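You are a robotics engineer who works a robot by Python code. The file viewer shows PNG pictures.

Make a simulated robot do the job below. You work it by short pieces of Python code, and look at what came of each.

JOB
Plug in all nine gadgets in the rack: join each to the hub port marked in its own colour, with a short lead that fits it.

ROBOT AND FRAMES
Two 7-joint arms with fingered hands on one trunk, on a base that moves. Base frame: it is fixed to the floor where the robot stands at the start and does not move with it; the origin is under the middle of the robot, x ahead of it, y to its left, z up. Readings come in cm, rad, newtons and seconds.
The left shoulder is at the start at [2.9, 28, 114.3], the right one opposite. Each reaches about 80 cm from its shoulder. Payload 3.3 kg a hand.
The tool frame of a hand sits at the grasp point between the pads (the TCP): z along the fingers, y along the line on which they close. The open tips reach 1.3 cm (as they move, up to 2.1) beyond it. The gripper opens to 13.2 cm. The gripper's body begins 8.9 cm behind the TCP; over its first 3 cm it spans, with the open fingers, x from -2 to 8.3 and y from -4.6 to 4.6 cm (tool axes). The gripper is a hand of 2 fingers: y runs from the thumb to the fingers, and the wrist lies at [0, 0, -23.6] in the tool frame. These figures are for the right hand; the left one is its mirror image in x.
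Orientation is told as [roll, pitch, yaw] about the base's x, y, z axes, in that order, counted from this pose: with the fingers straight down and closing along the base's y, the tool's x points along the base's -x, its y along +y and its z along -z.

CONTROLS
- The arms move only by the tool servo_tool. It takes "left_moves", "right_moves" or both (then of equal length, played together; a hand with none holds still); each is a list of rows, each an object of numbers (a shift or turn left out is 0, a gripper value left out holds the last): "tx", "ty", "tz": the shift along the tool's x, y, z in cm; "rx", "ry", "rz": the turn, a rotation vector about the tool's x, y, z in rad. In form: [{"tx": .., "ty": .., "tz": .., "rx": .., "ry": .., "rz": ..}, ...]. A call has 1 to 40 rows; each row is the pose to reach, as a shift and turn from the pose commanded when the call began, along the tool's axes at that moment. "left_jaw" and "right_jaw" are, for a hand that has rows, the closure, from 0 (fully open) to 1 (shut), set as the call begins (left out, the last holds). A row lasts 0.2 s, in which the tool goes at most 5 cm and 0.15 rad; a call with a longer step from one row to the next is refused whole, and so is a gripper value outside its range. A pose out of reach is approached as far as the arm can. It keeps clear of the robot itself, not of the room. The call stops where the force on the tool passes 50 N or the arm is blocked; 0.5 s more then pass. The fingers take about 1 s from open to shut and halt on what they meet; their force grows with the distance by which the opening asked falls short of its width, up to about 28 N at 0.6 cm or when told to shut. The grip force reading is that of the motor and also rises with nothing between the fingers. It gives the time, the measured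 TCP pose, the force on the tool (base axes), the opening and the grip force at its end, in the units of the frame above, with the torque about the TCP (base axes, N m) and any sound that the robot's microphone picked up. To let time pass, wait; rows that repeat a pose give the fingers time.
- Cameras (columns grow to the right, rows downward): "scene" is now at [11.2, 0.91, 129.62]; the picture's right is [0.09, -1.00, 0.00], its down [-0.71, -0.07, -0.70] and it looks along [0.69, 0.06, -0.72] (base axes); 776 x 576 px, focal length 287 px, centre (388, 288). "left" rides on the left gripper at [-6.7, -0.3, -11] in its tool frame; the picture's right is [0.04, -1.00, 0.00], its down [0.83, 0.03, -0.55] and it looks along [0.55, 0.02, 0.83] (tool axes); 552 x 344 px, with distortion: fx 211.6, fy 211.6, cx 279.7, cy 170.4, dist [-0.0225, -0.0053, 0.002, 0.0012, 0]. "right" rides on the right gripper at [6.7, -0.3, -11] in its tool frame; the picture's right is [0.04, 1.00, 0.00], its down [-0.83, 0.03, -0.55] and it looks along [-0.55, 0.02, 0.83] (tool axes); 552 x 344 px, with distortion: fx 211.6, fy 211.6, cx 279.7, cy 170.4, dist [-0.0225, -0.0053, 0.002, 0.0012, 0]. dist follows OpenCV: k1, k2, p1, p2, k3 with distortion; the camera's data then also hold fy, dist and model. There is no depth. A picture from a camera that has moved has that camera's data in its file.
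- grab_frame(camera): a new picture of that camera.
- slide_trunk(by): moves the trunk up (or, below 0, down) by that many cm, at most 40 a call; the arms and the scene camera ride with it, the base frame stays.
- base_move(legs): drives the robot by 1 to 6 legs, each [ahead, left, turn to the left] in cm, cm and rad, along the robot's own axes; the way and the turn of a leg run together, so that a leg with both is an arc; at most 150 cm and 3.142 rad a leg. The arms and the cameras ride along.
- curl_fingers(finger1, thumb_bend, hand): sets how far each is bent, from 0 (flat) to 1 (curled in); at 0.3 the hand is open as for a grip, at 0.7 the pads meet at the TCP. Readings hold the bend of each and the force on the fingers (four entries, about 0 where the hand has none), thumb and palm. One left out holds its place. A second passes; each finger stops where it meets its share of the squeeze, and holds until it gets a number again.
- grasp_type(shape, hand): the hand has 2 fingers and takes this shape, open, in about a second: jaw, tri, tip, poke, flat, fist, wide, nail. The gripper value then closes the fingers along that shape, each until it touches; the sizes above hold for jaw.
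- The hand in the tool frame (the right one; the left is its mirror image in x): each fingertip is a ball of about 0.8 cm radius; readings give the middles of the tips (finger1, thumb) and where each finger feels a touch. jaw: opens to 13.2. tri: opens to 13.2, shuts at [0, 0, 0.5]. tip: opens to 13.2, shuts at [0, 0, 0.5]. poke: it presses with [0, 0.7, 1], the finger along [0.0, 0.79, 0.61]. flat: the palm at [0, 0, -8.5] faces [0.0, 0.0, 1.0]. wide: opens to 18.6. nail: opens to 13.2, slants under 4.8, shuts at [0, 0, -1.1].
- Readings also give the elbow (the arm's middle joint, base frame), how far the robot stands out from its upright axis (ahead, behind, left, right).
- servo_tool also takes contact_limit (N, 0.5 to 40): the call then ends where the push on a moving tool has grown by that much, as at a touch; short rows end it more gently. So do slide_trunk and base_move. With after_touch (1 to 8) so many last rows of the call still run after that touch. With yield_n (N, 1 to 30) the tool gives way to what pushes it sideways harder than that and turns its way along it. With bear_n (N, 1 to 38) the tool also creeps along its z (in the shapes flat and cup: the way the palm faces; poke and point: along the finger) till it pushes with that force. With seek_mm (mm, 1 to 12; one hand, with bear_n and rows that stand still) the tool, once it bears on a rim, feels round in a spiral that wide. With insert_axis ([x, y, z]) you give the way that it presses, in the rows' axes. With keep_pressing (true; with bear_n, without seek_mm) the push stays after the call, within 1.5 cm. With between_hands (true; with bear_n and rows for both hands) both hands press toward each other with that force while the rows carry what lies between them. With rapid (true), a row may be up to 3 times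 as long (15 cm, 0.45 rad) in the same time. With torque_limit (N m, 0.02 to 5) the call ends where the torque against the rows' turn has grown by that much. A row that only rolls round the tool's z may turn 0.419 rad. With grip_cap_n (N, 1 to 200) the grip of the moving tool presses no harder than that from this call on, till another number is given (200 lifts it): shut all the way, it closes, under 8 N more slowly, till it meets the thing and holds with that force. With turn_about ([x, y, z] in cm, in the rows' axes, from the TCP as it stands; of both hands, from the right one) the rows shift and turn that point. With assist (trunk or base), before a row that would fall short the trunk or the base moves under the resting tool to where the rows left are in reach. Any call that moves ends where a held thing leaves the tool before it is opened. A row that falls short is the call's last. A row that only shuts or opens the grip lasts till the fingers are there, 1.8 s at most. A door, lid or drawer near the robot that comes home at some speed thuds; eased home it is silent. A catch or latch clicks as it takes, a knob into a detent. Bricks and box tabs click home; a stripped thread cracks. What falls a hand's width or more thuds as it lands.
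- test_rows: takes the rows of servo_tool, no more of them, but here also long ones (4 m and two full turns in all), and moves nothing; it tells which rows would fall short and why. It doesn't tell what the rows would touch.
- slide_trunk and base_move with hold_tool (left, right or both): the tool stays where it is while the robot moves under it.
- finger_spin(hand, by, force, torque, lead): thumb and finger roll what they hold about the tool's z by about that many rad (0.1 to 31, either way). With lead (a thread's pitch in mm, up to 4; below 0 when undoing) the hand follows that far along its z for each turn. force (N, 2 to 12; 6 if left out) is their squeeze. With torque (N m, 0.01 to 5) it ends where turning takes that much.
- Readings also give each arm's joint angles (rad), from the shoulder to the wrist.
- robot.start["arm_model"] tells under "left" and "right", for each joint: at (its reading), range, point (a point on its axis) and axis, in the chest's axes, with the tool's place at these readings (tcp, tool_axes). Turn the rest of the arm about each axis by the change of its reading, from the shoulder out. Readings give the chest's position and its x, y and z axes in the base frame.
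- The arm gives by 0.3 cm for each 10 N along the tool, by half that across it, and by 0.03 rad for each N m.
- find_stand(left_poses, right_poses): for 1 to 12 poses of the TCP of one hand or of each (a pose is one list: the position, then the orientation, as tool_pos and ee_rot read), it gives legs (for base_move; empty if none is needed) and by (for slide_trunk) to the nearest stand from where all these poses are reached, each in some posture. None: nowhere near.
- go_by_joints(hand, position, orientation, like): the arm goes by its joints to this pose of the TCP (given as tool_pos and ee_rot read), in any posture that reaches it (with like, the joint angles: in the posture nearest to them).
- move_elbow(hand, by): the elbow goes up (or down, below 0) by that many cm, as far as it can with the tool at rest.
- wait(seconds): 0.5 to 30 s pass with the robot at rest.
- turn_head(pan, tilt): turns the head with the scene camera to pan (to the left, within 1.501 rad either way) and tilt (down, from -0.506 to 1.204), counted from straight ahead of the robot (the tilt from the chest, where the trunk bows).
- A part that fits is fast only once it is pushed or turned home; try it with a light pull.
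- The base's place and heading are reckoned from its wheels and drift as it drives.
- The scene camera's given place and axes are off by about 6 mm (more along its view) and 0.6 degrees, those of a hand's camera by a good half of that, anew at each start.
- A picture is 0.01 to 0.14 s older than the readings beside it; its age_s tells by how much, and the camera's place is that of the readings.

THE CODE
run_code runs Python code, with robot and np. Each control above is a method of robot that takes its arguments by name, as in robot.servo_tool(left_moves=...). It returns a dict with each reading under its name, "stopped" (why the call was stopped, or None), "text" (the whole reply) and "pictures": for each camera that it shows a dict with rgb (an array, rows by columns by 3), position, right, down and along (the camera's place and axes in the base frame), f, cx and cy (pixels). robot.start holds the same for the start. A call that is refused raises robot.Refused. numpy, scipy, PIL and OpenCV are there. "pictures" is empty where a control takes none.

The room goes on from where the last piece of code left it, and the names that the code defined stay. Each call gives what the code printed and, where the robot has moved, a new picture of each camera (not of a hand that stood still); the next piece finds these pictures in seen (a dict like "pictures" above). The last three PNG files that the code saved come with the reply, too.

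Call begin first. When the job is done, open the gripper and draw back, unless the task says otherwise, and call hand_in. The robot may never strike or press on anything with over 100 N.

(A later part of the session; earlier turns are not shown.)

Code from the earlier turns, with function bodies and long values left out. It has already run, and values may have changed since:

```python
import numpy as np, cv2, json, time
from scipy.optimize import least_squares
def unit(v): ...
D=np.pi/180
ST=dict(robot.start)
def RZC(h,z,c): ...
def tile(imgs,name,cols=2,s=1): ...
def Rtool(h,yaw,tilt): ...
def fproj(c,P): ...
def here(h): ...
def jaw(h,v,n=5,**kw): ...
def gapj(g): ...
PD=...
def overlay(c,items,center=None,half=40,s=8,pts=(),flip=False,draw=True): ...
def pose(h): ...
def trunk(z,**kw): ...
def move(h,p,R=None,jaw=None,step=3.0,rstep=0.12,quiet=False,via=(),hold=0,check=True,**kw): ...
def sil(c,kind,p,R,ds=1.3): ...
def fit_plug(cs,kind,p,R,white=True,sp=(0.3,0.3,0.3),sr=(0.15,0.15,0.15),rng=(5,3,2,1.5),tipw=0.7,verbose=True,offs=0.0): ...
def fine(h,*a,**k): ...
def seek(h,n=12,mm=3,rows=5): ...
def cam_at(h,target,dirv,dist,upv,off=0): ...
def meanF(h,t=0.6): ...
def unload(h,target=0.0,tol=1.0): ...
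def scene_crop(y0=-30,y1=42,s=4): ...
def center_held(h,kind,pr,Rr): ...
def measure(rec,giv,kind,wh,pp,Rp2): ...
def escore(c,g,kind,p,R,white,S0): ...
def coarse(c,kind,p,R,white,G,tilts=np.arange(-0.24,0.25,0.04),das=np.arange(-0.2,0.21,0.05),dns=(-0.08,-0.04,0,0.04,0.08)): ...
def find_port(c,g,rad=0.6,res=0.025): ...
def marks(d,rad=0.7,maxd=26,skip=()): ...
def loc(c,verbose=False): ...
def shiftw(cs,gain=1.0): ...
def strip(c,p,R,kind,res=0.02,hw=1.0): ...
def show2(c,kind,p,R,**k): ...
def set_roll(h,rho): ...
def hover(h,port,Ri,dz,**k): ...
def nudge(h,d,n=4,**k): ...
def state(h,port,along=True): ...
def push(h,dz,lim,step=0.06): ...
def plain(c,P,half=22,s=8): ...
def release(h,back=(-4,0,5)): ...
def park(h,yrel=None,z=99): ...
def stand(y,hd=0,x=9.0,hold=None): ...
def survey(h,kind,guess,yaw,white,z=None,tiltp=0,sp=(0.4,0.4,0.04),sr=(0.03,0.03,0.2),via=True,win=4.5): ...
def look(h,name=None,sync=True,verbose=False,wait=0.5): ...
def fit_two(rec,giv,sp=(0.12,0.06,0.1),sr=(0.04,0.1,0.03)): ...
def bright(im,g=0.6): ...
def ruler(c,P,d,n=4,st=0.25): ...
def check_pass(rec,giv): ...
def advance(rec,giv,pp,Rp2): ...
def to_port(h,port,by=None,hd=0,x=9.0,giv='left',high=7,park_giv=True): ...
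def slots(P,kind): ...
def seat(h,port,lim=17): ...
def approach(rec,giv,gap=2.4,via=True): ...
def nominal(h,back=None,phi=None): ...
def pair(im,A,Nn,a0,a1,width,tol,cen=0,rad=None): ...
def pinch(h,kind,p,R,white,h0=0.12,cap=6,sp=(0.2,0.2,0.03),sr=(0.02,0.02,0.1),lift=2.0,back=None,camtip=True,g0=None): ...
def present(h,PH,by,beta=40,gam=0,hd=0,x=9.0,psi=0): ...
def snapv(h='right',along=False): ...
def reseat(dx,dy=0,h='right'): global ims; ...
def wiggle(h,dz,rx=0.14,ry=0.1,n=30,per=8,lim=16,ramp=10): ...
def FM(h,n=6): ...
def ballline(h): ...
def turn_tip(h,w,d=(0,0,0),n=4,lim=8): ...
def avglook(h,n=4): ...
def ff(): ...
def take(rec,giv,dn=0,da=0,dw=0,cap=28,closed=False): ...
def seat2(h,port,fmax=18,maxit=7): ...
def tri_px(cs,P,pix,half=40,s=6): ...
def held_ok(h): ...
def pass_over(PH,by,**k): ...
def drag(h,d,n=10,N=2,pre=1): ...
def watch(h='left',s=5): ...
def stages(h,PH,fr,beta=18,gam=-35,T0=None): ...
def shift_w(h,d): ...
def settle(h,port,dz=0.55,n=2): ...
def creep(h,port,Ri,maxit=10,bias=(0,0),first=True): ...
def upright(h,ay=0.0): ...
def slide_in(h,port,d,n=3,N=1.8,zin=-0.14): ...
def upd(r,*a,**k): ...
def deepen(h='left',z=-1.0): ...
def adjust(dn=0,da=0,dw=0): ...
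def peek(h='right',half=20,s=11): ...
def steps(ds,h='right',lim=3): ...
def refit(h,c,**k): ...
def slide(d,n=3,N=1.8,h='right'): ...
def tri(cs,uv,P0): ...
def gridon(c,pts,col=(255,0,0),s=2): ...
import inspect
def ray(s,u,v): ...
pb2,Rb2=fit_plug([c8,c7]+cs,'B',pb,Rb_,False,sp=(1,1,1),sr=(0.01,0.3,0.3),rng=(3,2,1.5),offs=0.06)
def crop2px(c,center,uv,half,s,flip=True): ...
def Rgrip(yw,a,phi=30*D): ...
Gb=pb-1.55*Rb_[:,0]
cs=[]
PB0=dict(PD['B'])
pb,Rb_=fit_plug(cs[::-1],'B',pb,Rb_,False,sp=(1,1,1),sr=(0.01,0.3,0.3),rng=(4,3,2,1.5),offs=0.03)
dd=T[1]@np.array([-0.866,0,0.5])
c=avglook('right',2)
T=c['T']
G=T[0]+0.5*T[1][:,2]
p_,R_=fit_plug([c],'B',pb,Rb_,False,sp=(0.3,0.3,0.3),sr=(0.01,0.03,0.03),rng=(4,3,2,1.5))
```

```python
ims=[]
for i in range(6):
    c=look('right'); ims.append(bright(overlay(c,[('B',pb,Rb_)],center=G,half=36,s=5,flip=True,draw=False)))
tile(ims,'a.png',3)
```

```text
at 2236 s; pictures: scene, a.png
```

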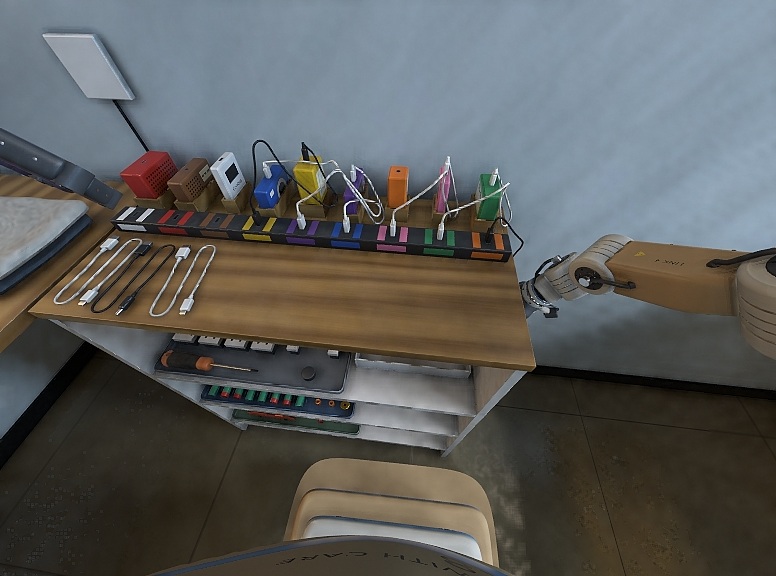

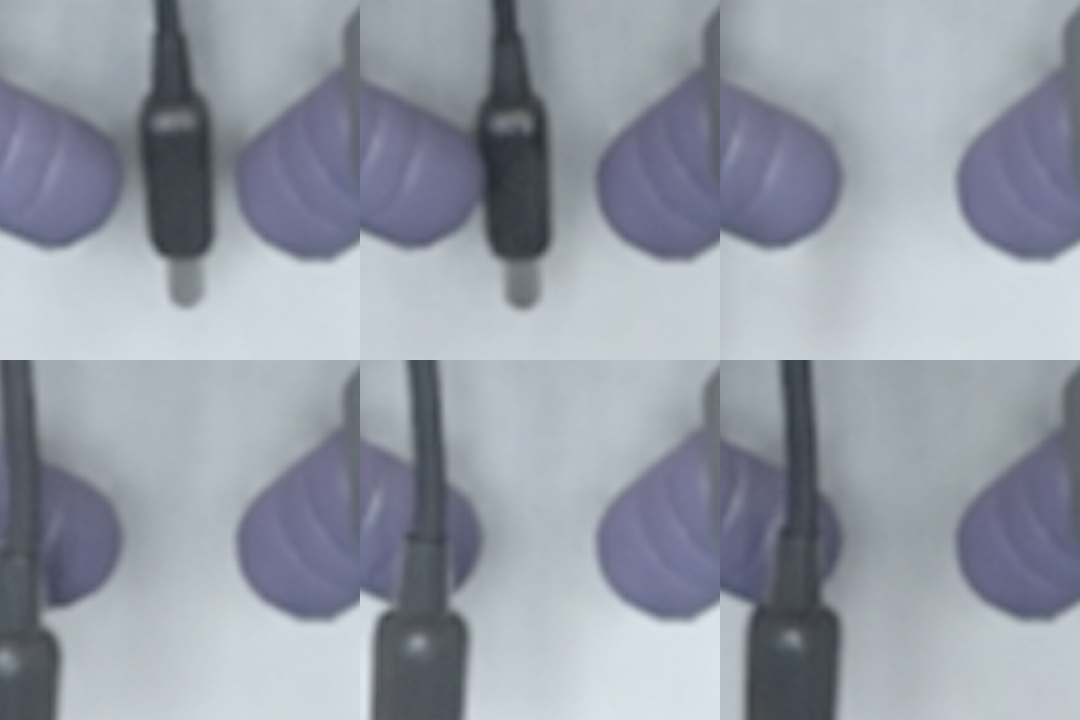

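```python
upd(robot.wait(seconds=4))
ims=[]
for i in range(4):
    c=look('right'); ims.append(bright(c['rgb'],0.7))
tile(ims,'a.png',2); ff()
```

```text
right 1.37 [0.0, 0.0, 0.0, 0.0, 0.1, 0.1] None [[-0.04, 1.38, 0.53], [-0.01, -1.52, 0.52]]
left 3.13 [0.0, 0.0, 0.1, 0.1, 0.1, 0.1] None [[-0.02, 2.37, -1.07], [0.03, -2.47, -1.18]]
at 2242 s; pictures: scene, a.png
```

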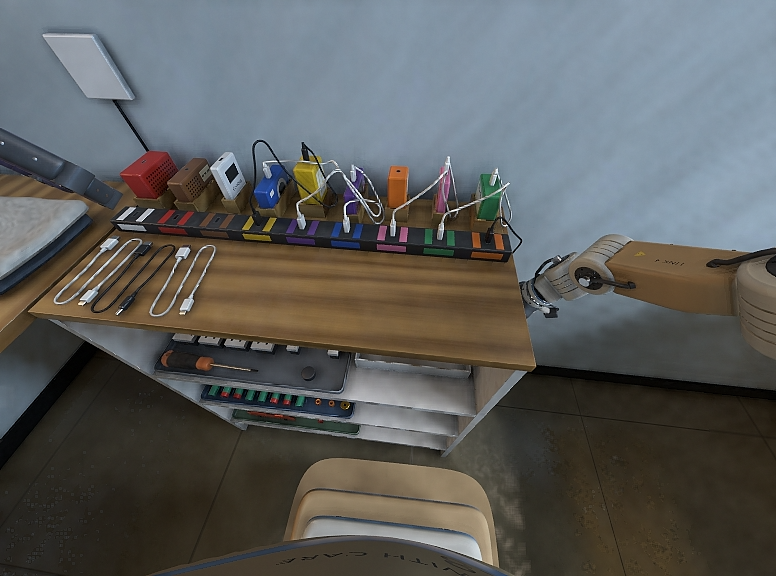

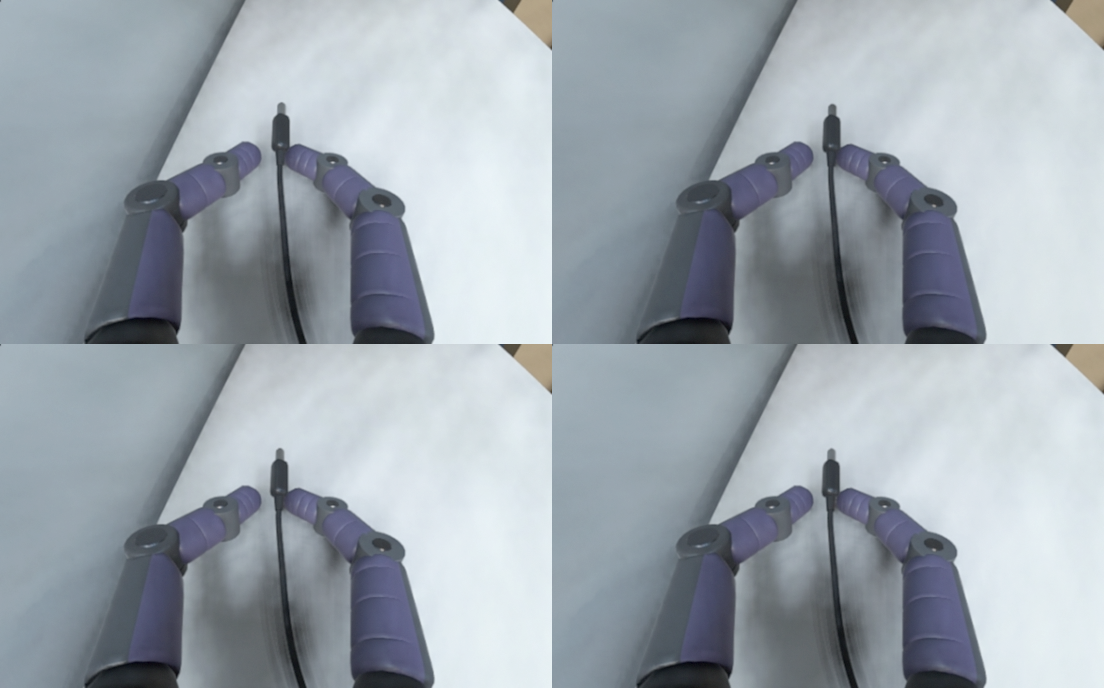

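```python
jaw('right',gapj(2.6),n=4,quiet=True)
upd(robot.wait(seconds=6))
def barrel_px(c,win=(225,325,60,215)):
    g=cv2.GaussianBlur(c['rgb'].astype(np.float32),(0,0),0.6); m=((g.max(2)<75)&(np.abs(g[...,2]-g[...,1])<14)).astype(np.uint8)
    m[:win[2]]=0; m[win[3]:]=0; m[:,:win[0]]=0; m[:,win[1]:]=0
    m=cv2.morphologyEx(m,cv2.MORPH_OPEN,np.ones((9,9),np.uint8)); ys,xs=np.nonzero(m); return (xs.mean(),ys.mean(),len(xs),ys.min(),ys.max()) if len(xs) else None
ims=[]
for i in range(6):
    c=look('right',wait=0.9); print(ST['clock'],barrel_px(c)); ims.append(bright(c['rgb'][60:220,200:360],0.7))
tile(ims,'a.png',3,s=2.5)
```

```text
2250.1 (np.float64(273.21995926680245), np.float64(143.08961303462323), 491, np.int64(125), np.int64(165))
2251.2 (np.float64(273.76508620689657), np.float64(140.97413793103448), 464, np.int64(124), np.int64(161))
2252.1 (np.float64(274.24425887265136), np.float64(140.93319415448852), 479, np.int64(123), np.int64(163))
2253.2 (np.float64(273.9973474801061), np.float64(137.68965517241378), 377, np.int64(124), np.int64(150))
2254.4 (np.float64(273.41108545034643), np.float64(141.84295612009237), 433, np.int64(125), np.int64(163))
2255.5 (np.float64(273.4134831460674), np.float64(141.97977528089888), 445, np.int64(125), np.int64(163))
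at 2256 s; pictures: scene, right, a.png
```

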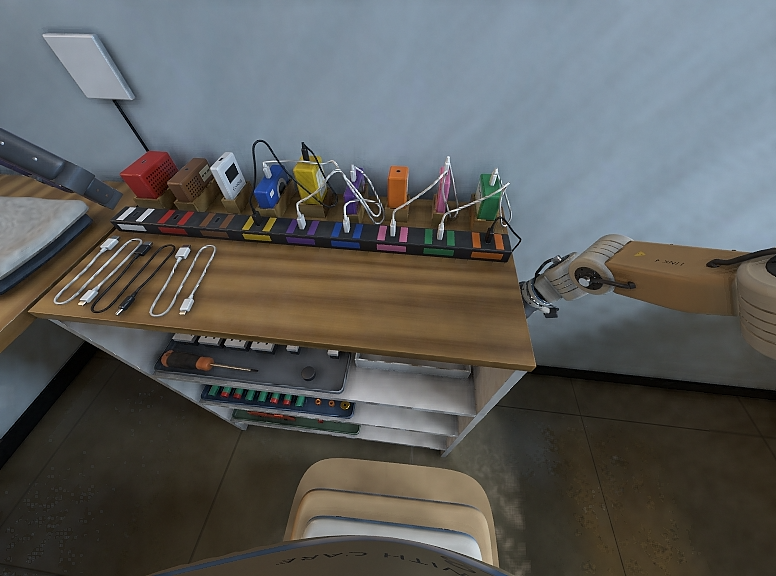

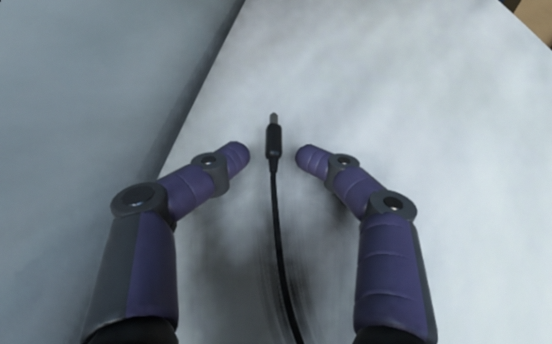

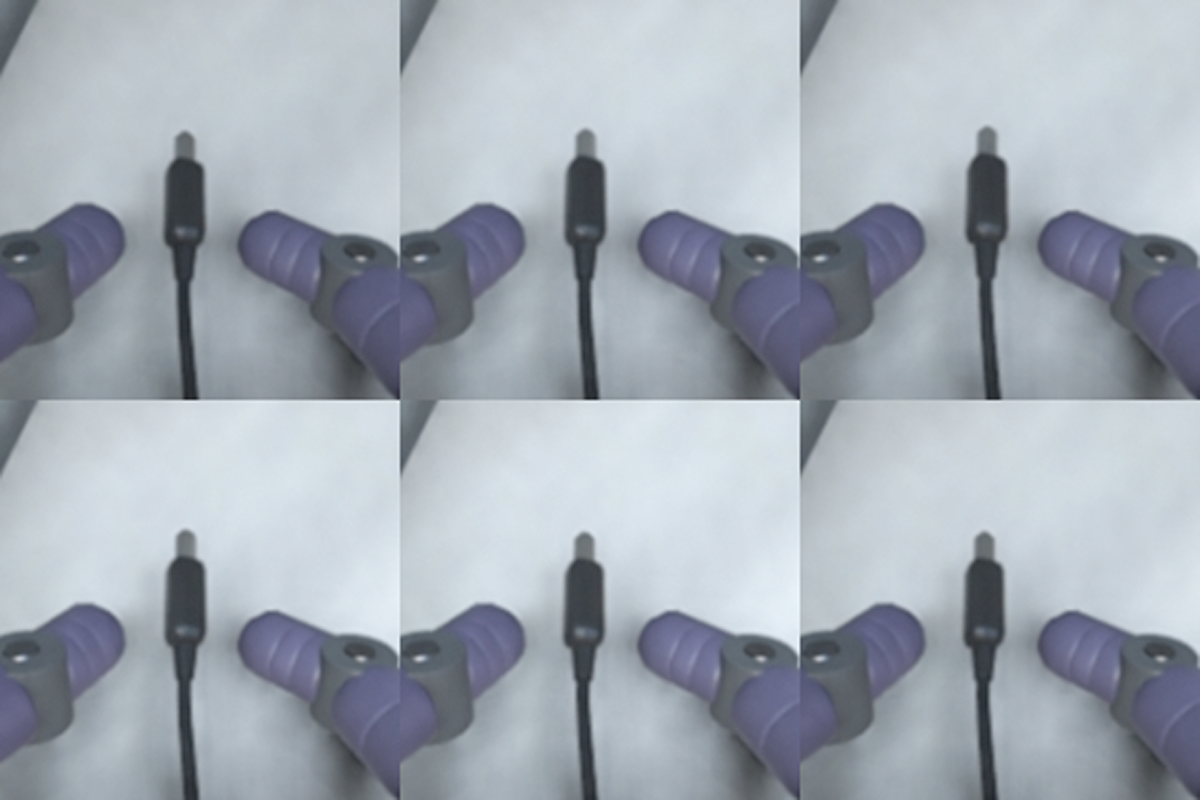

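```python
def barrel_now(p,R,n=5,rng=(8,5,3,2,1.5),wait=0.5):
    o=[]
    for i in range(n):
        c=look('right',wait=wait); p,R=fit_plug([c],'B',p,R,False,sp=(1,1,1),sr=(0.01,0.1,0.04),rng=rng if i==0 else (4,3,2,1.5),verbose=False)
        T=c['T']; e=T[1].T@(p-1.55*R[:,0]-T[0])-[0,0,0.5]; o.append(e); print('depth %.2f lat %.2f along %.2f'%(e@[-0.866,0,0.5],e[1],e@[0.5,0,0.866]),'a',T[1].T@R[:,0])
    return c,p,R,np.mean(o,0)
c,p_,R_,e=barrel_now(pb+[0,0,-0.7],Rb_)
tile([bright(show2(c,'B',p_,R_,s=8,half=40),0.7)],'a.png',1)
```

```text
depth -0.51 lat 0.04 along 0.37 a [ 0.471 -0.019  0.882]
depth -0.37 lat 0.01 along 0.44 a [ 0.478 -0.025  0.878]
depth -0.53 lat 0.03 along 0.38 a [ 0.465 -0.019  0.885]
depth -0.59 lat 0.05 along 0.37 a [ 0.468 -0.017  0.884]
depth -0.53 lat 0.06 along 0.45 a [ 0.481 -0.024  0.877]
at 2258 s; pictures: scene, a.png
```

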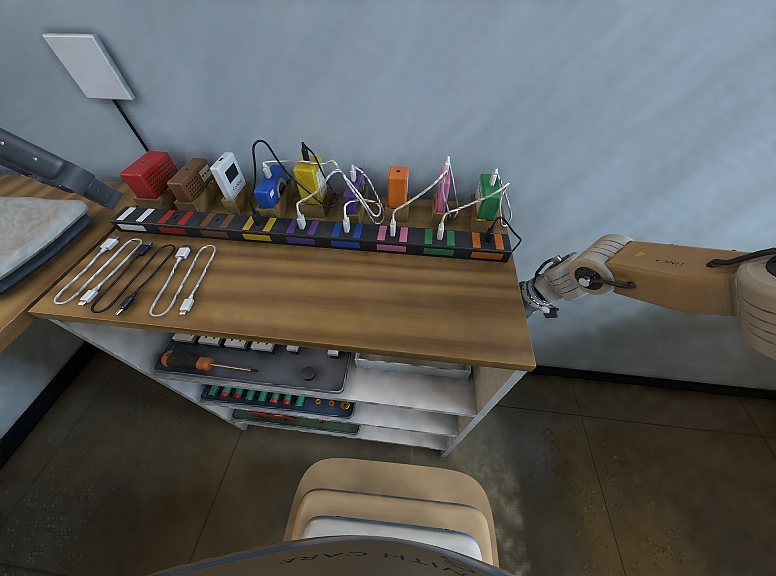

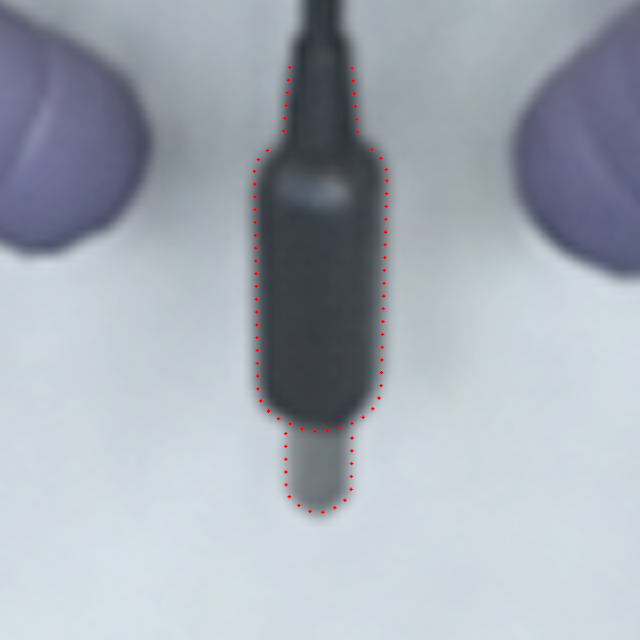

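```python
T=here('right'); nudge('right',T[1]@(e+0.05*np.array([-0.866,0,0.5])+[0,0.04,0]))
c,p_,R_,e=barrel_now(p_,R_,n=5,rng=(5,3,2,1.5))
dep=e@[-0.866,0,0.5]; print('mean',dep,e)
if abs(dep+0.03)<0.12 and abs(e[1])<0.15:
    jaw('right',1.0,n=7,grip_cap_n=8,quiet=True); ff()
c9=look('right'); T=c9['T']; G=T[0]+0.5*T[1][:,2]
tile([bright(overlay(c9,[('B',pb2,Rb2)],center=G,half=40,s=7,flip=True,draw=False,pts=ruler(c9,G,T[1][:,1])))],'a.png',1)
```

```text
depth -0.01 lat -0.02 along -0.06 a [ 0.477 -0.02   0.879]
depth -0.25 lat 0.00 along -0.17 a [ 0.461 -0.018  0.887]
depth -0.10 lat -0.01 along -0.10 a [ 0.46  -0.021  0.888]
depth 0.01 lat -0.03 along -0.06 a [ 0.469 -0.024  0.883]
depth -0.00 lat -0.02 along -0.04 a [ 0.47  -0.018  0.883]
mean -0.0721085102941337 [ 0.019 -0.017 -0.111]
right 0.0 [0.0, 0.1, 0.0, 0.0, 0.1, 0.0] None [[-0.05, 0.61, 0.54], [-0.01, -0.54, 0.45]]
left 3.13 [0.0, 0.0, 0.0, 0.1, 0.0, 0.1] None [[-0.02, 2.37, -1.07], [0.03, -2.47, -1.18]]
at 2267 s; pictures: scene, right, a.png
```

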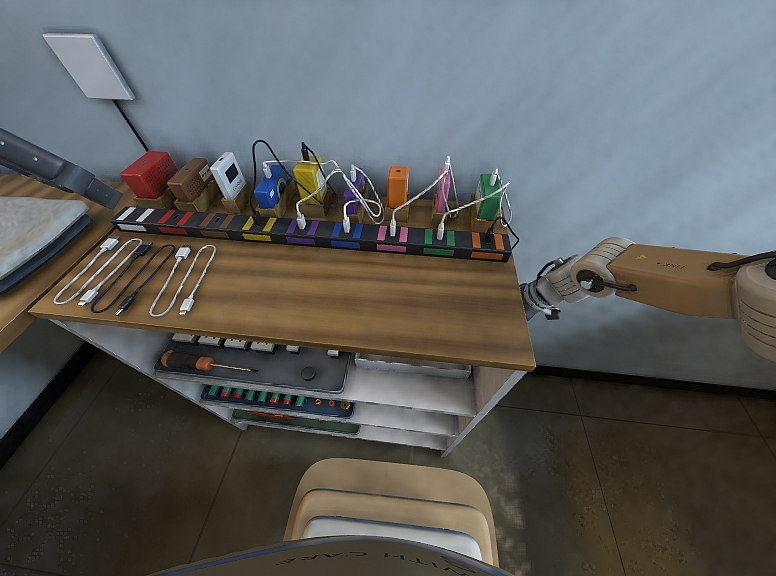

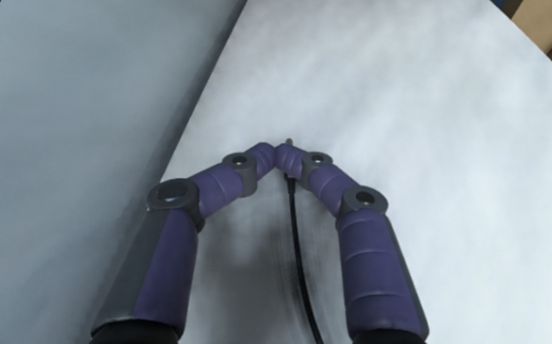

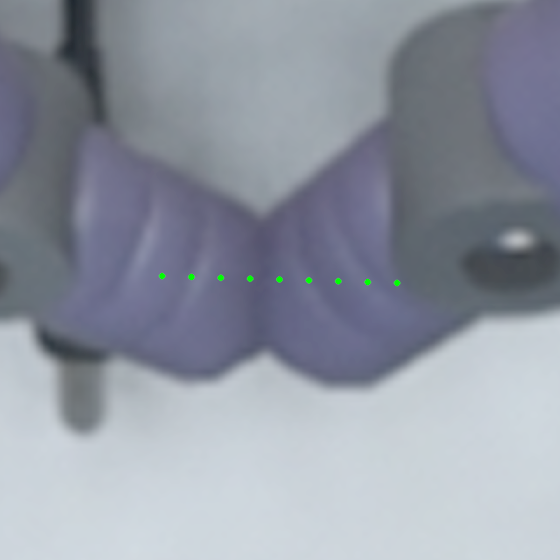

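```python
jaw('right',gapj(2.6),n=4,quiet=True)
upd(robot.wait(seconds=12))
ims=[]
for i in range(4):
    c=look('right',wait=0.7); print(ST['clock'],barrel_px(c)); ims.append(bright(c['rgb'][60:220,200:360],0.7))
tile(ims,'a.png',4,s=2.2)
```

```text
2282.0 (np.float64(287.61813186813185), np.float64(160.09065934065933), 364, np.int64(147), np.int64(172))
2282.7 None
2284.1 (np.float64(272.77120315581857), np.float64(159.21499013806707), 507, np.int64(141), np.int64(182))
2286.2 None
at 2287 s; pictures: scene, right, a.png
```

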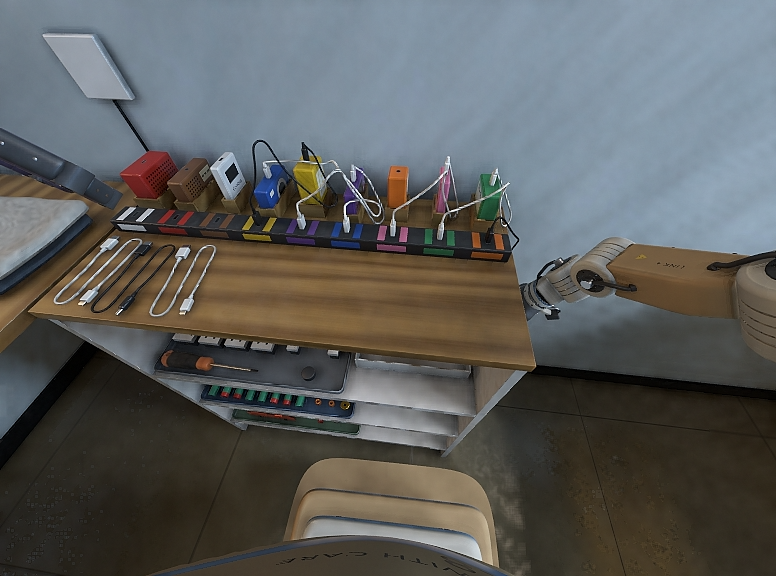

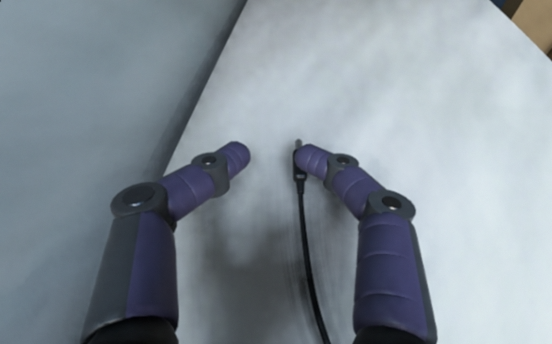

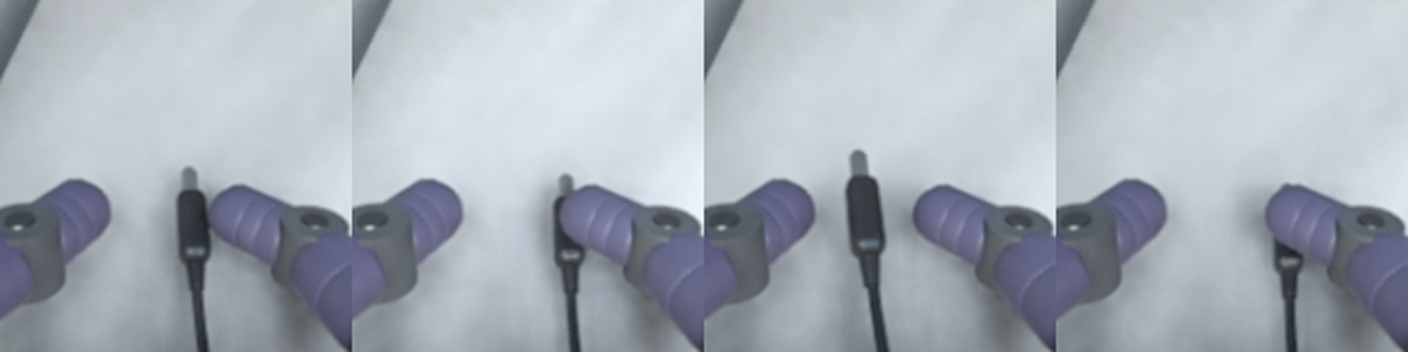

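```python
T=here('right'); move('right',T[0]+[-2,-6,3],None,step=1.5,contact_limit=3,quiet=True)
move('right',(59,-42,68),Rtool('right',75,45),step=2.5,contact_limit=4,quiet=True)
e1=look('right')
r=trunk(106,hold_tool='right',contact_limit=8); print(pose('left')[0])
move('right',(56,-41,77),Rtool('right',65,45),step=2.5,contact_limit=4,quiet=True)
e2=look('right')
move('right',(62,-41,77),Rtool('right',90,45),step=2.5,contact_limit=4,quiet=True)
e3=look('right')
print(e1['nm'],e2['nm'],e3['nm'])
tile([bright(c['rgb'][::-1,::-1],0.8) for c in (e1,e2,e3)],'a.png',2,s=1.4)
```

```text
chest [ 11.227 -11.828 105.882] None
[ 44.981  17.962 103.62 ]
0 0 0
at 2313 s; pictures: scene, right, left, a.png
```

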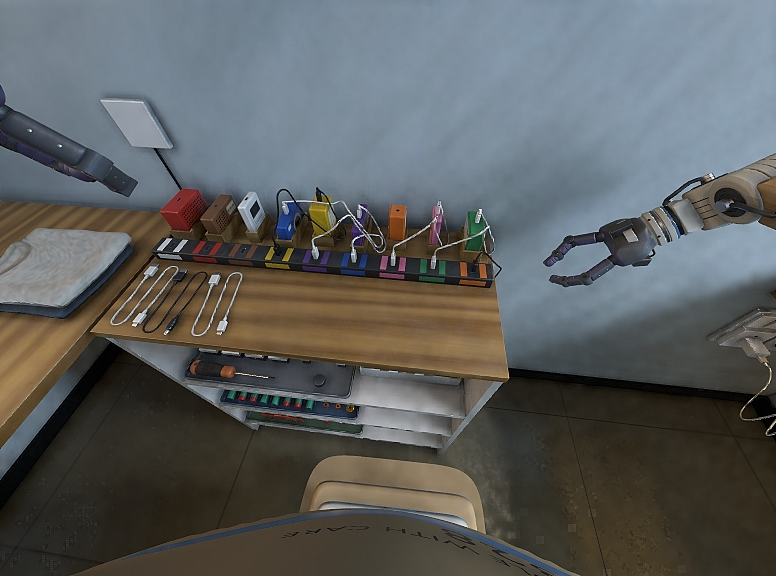

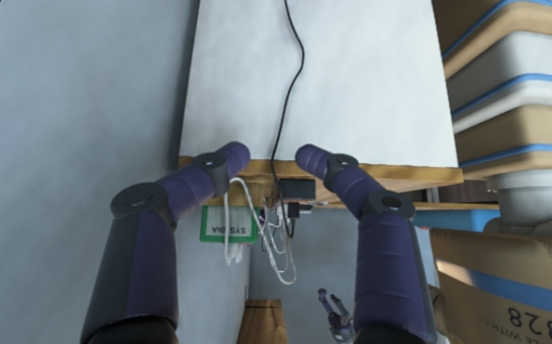

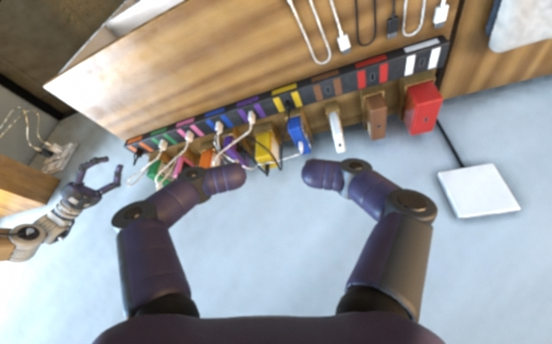

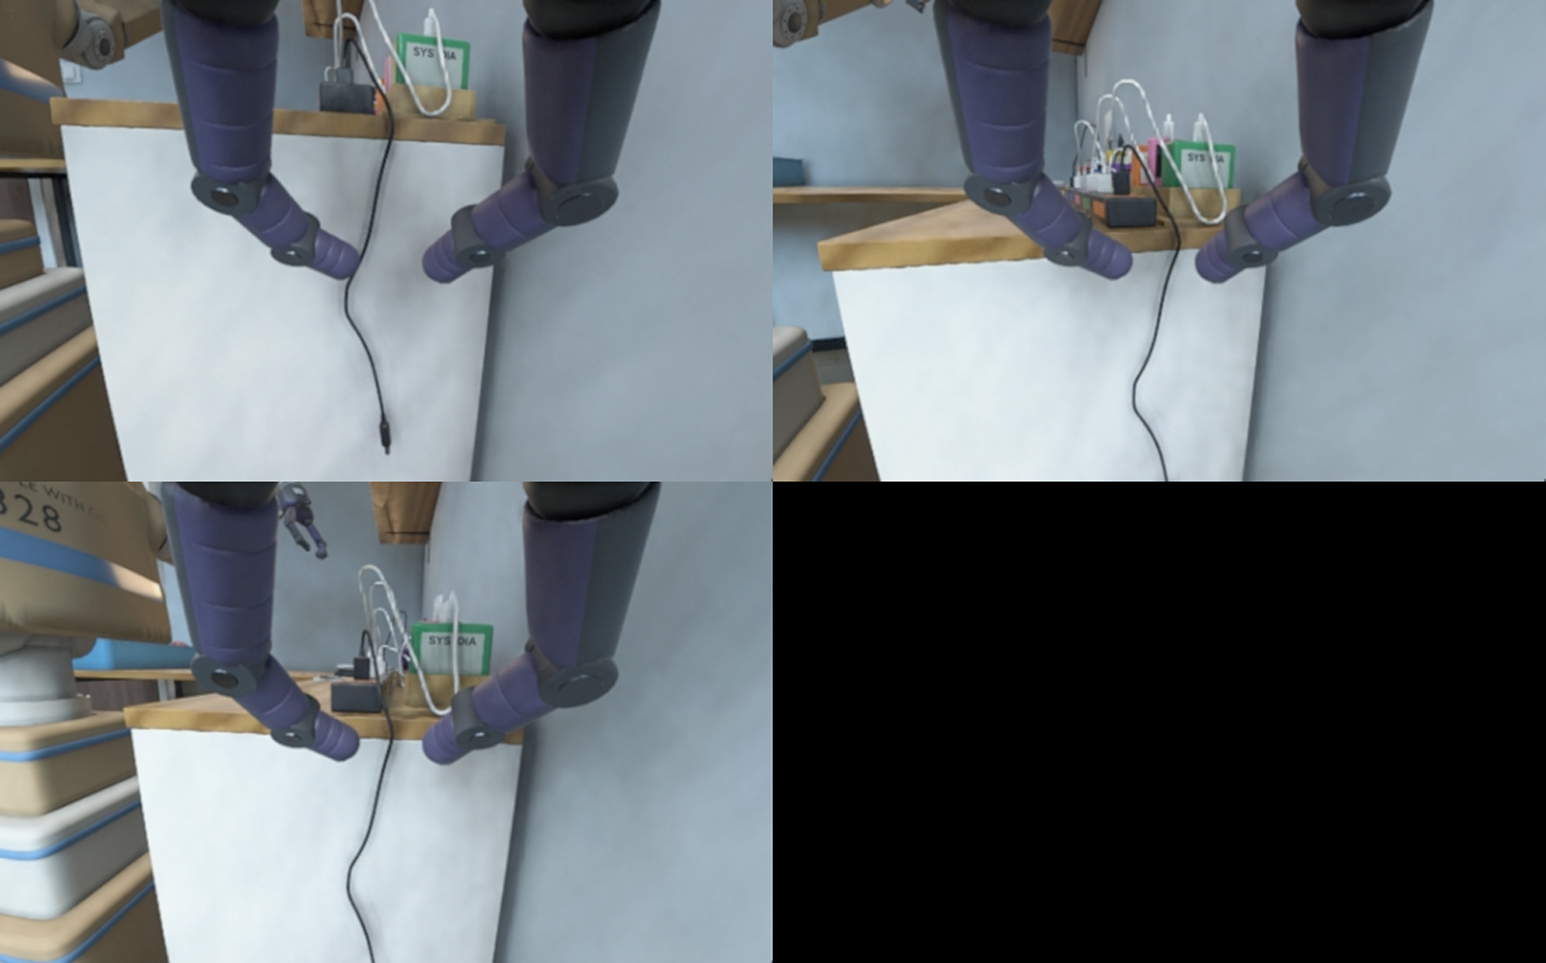

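```python
def trace(c,u0,v0,v1,step):
    g=cv2.GaussianBlur(c['rgb'].astype(np.float32).mean(2),(0,0),0.7); o=[]; u=u0
    for v in range(v0,v1,step):
        lo=int(u)-5; seg=g[v,lo:lo+11]; j=seg.argmin(); 
        if 0<j<10: j=j+0.5*(seg[j-1]-seg[j+1])/(seg[j-1]-2*seg[j]+seg[j+1]+1e-6)
        u=lo+j; o.append((u,v))
    return np.array(o)
def unflip(x,y): return 551-x/1.4,343-y/1.4
t1=trace(e1,*[int(round(a)) for a in unflip(389,150)],50,-1)
t2=trace(e2,*[int(round(a)) for a in unflip(1176-773,262)],2,-1)
t3=trace(e3,*[int(round(a)) for a in unflip(390,745-482)],2,-1)
def near(c,t,X): 
    d=np.linalg.norm(t-fproj(c,X)[0],axis=1); i=d.argmin(); a,b=t[max(i-2,0)],t[min(i+2,len(t)-1)]; n=np.array([-(b-a)[1],(b-a)[0]]); n/=np.linalg.norm(n); return (fproj(c,X)[0]-t[i])@n
for z in np.arange(75,55,-1.5):
    s_=least_squares(lambda v:[near(c,t,np.array([v[0],v[1],z])) for c,t in((e1,t1),(e2,t2),(e3,t3))],[63,-31.]); print(z,s_.x,np.round(s_.fun,1))
print(tri([e1,e2,e3],[unflip(352,41),unflip(1128-773,146),unflip(365,631-482)],[60,-26,84]))
print('edge',tri([e1,e2,e3],[unflip(51,99),unflip(818-773,242),unflip(124,710-482)],[40,-29,76]), tri([e1,e2,e3],[unflip(61,126),unflip(832-773,271),unflip(133,729-482)],[40,-29,76]))
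```

```text
75.0 [ 62.346 -30.797] [-0.3  0.1  0.2]
73.5 [ 62.137 -30.244] [ 0. -0. -0.]
72.0 [ 61.799 -29.936] [ 0.2 -0.1 -0.1]
70.5 [ 61.489 -29.832] [ 0.1 -0.  -0.1]
69.0 [ 61.238 -29.766] [ 0.2 -0.1 -0.1]
67.5 [ 60.994 -29.769] [ 0.2 -0.1 -0.1]
66.0 [ 60.661 -29.765] [ 0.1 -0.  -0.1]
64.5 [ 60.113 -29.762] [-0.1  0.   0. ]
63.0 [ 59.367 -29.72 ] [-0.1 -0.   0.2]
61.5 [ 58.976 -29.522] [ 0.2 -0.1 -0.1]
60.0 [ 58.937 -29.722] [ 0.2 -0.2 -0.1]
58.5 [ 59.642 -30.132] [ 0.2 -0.2 -0. ]
57.0 [ 60.439 -30.571] [ 0.3 -0.3 -0. ]
55.5 [ 60.991 -30.955] [ 0.3 -0.2 -0.1]
(array([ 59.883, -25.013,  82.945]), np.float64(1.661746937599105))
edge (array([ 39.249, -28.39 ,  75.834]), np.float64(1.6362701301939637)) (array([ 39.643, -28.333,  74.07 ]), np.float64(1.1030608680827072))
at 2313 s; pictures: none, as the robot has not moved
```

```python
print('green loop',tri([e1,e2,e3],[unflip(432,113),unflip(1210-773,223),unflip(444,713-482)],[66,-29,77]))
Rc=Rtool('right',88,55); Gc=np.array([62.2,-29.45,73.9]); Pc=Gc-0.5*Rc[:,2]
move('right',Pc+[0,-4,0.5],Rc,step=1.5,contact_limit=3,quiet=True); f1=look('right')
move('right',Pc,Rc,step=0.5,contact_limit=2); f2=look('right'); ff()
tile([bright(c['rgb'][::-1,::-1],0.8) for c in (f1,f2)],'a.png',2,s=1.4)
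```

```text
green loop (array([ 66.331, -29.158,  76.414]), np.float64(1.405301182219489))
right pos [ 62.32 -30.99  74.26] rot [-0.003 -0.959  1.536] F [-0.3, -1.0, 0.1] gap 2.6 grip 0.0 q [ 1.52  0.56 -1.96  0.86 -0.46  1.02 -0.74] | stop: stopped in row 9 (right hand): the force on the tool changed by as much as was asked; the commanded pose now lies on the row's line, as far along as the tool got
right 2.6 [0.6, 0.1, 0.0, 0.0, 0.0, 0.1] [[-0.51, 2.02, 1.46], None] [[-0.02, 2.08, 0.47], [-0.02, -2.18, 0.55]]
left 3.13 [0.0, 0.0, 0.0, 0.0, 0.1, 0.0] None [[-0.02, 2.37, -1.07], [0.03, -2.47, -1.18]]
at 2320 s; pictures: scene, right, a.png
```

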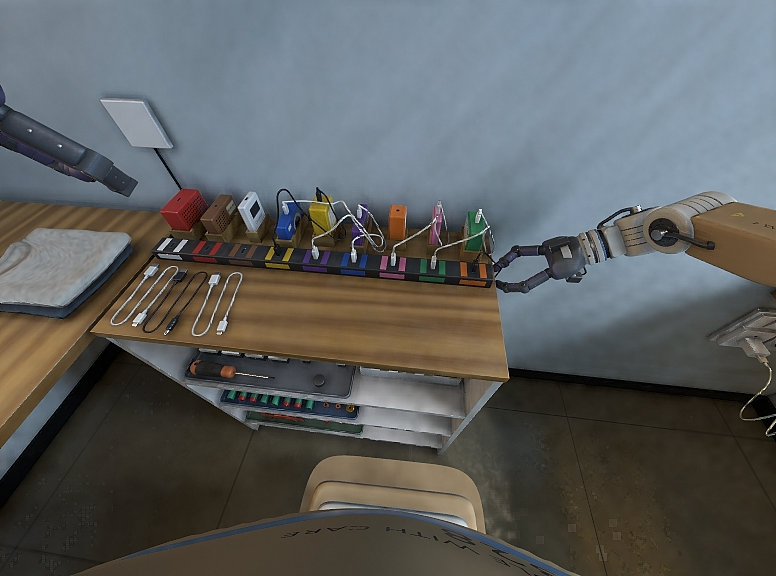

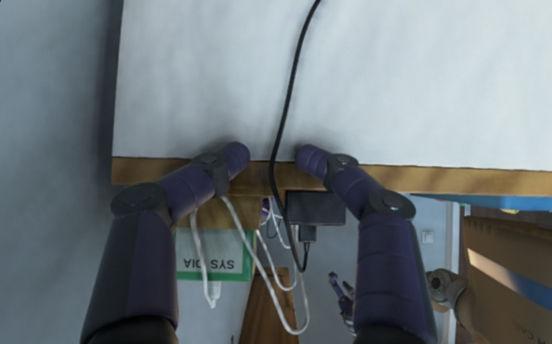

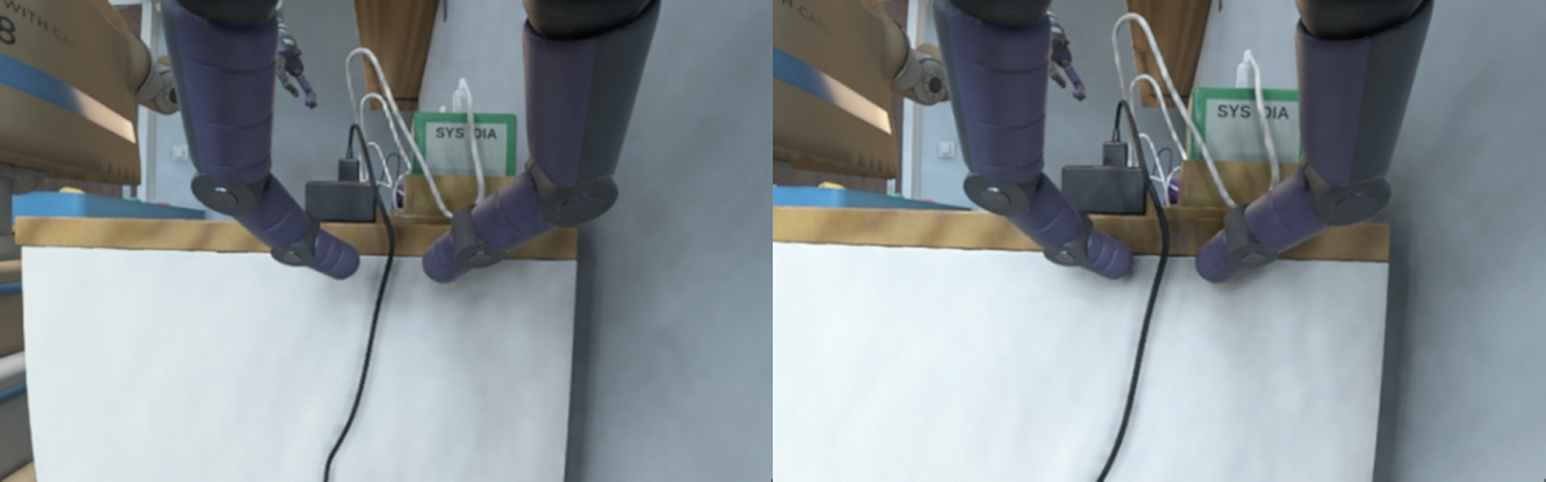

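```python
T=here('right'); move('right',T[0]+[0,-4,1],None,step=1,quiet=True)
move('right',(55,-37,79),Rtool('right',40,40),step=1.5,contact_limit=3,quiet=True); f3=look('right')
move('right',(54,-35.5,81),Rtool('right',15,40),step=1.5,contact_limit=3,quiet=True); f4=look('right')
print(f3['nm'],f4['nm'],f3['shift'],f4['shift'])
tile([bright(c['rgb'][::-1,::-1],0.8) for c in (f3,f4)],'a.png',2,s=1.4)
```

```text
0 0 [0. 0. 0.] [0. 0. 0.]
at 2328 s; pictures: scene, right, a.png
```

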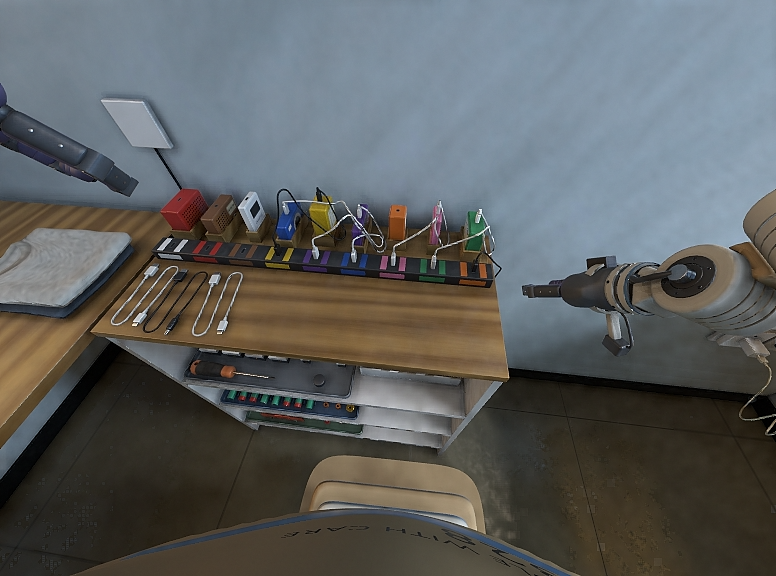

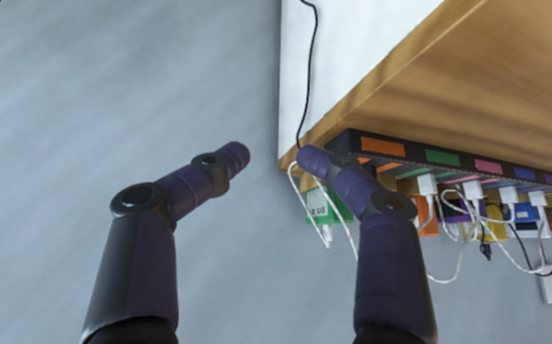

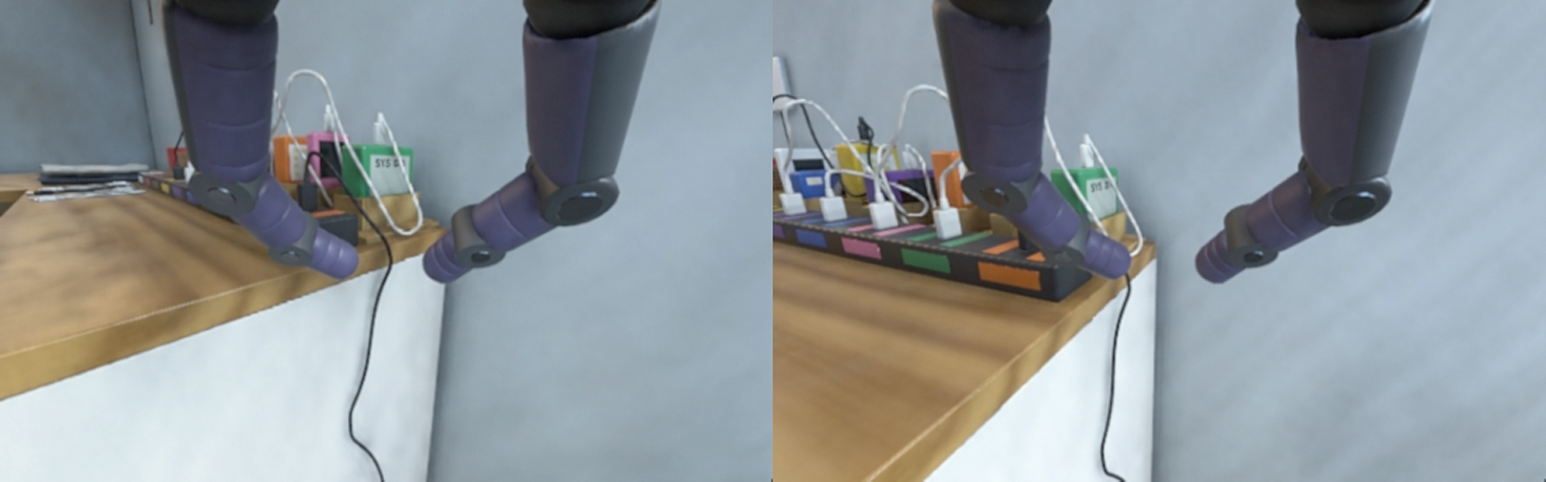

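```python
def poly(pts,dx=0,dy=0):
    P=np.array([unflip(x-dx,y-dy) for x,y in pts]); s_=np.r_[0,np.cumsum(np.linalg.norm(np.diff(P,axis=0),axis=1))]; t=np.arange(0,s_[-1],0.5); return np.c_[np.interp(t,s_,P[:,0]),np.interp(t,s_,P[:,1])]
u3=poly([(318,153),(335,172),(355,203),(376,228),(387,244),(390,262),(379,290),(372,330),(366,370)])
u2=poly([(1124,103),(1133,130),(1146,175),(1160,205),(1165,230),(1164,258),(1156,290),(1146,335),(1138,380)],773)
u1=poly([(357,126),(365,150),(376,188),(387,215),(392,236),(390,262),(382,295),(374,335),(366,380)])
u4=poly([(1128,275),(1128,290),(1119,315),(1113,360),(1112,400)],773)
for z in np.arange(82,70,-1.):
    V=[(f3,u3),(f2,u2),(f1,u1)]+([(f4,u4)] if z<76 else [])
    s_=least_squares(lambda v:[near(c,t,np.array([v[0],v[1],z])) for c,t in V],[62,-30.]); print(z,s_.x,np.round(s_.fun,1))
print('rear top corner',tri([f1,f2,f3,f4],[unflip(577,229),unflip(1390-773,225),unflip(448,226),unflip(1156-773,243)],[72,-29,76]))
print('hub corner',tri([f1,f2,f4],[unflip(306,181),unflip(1062-773,166),unflip(1058-773,268)],[58,-28,78.6]))
print('hub corner2',tri([f1,f2,f3],[unflip(376,182),unflip(1147-773,167),unflip(358,212)],[61,-28,78.6]))
```

```text
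82.0 [ 60.214 -26.423] [ 0.  -0.4  0.5]
81.0 [ 60.532 -27.197] [ 0.  -0.4  0.5]
80.0 [ 60.836 -27.843] [ 0.  -0.5  0.5]
79.0 [ 61.117 -28.675] [ 0.  -0.5  0.6]
78.0 [ 61.389 -29.702] [ 0.  -0.5  0.6]
77.0 [ 61.796 -30.348] [ 0.  -0.4  0.4]
76.0 [ 62.164 -30.556] [ 0.  -0.2  0.3]
75.0 [ 62.317 -30.639] [-0.2 -0.4  0.5  0.2]
74.0 [ 62.291 -30.301] [-0.5 -0.2  0.3  0.5]
73.0 [ 62.101 -30.014] [-0.4 -0.3  0.4  0.4]
72.0 [ 61.905 -29.891] [-0.4 -0.2  0.3  0.4]
71.0 [ 61.729 -29.827] [-0.3 -0.3  0.4  0.2]
rear top corner (array([ 72.782, -29.792,  75.916]), np.float64(1.524626381258031))
hub corner (array([ 57.188, -28.214,  78.41 ]), np.float64(1.1103379717881694))
hub corner2 (array([ 61.445, -27.977,  78.594]), np.float64(1.0080668000578328))
at 2328 s; pictures: none, as the robot has not moved
```

```python
move('right',(56,-40,72),Rtool('right',70,35),step=2,contact_limit=4,quiet=True)
r=trunk(98,hold_tool='right',contact_limit=8); print(pose('left')[0])
move('right',(61.5,-38,53),Rtool('right',80,40),step=2.5,contact_limit=4,quiet=True); g1=look('right')
move('right',(57,-36.5,55),Rtool('right',60,40),step=2,contact_limit=4,quiet=True); g2=look('right')
tile([bright(c['rgb'][::-1,::-1],0.8) for c in (g1,g2)],'a.png',2,s=1.4)
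```

```text
chest [ 12.337 -11.837  98.012] None
[44.861 17.946 96.06 ]
at 2351 s; pictures: scene, right, left, a.png
```

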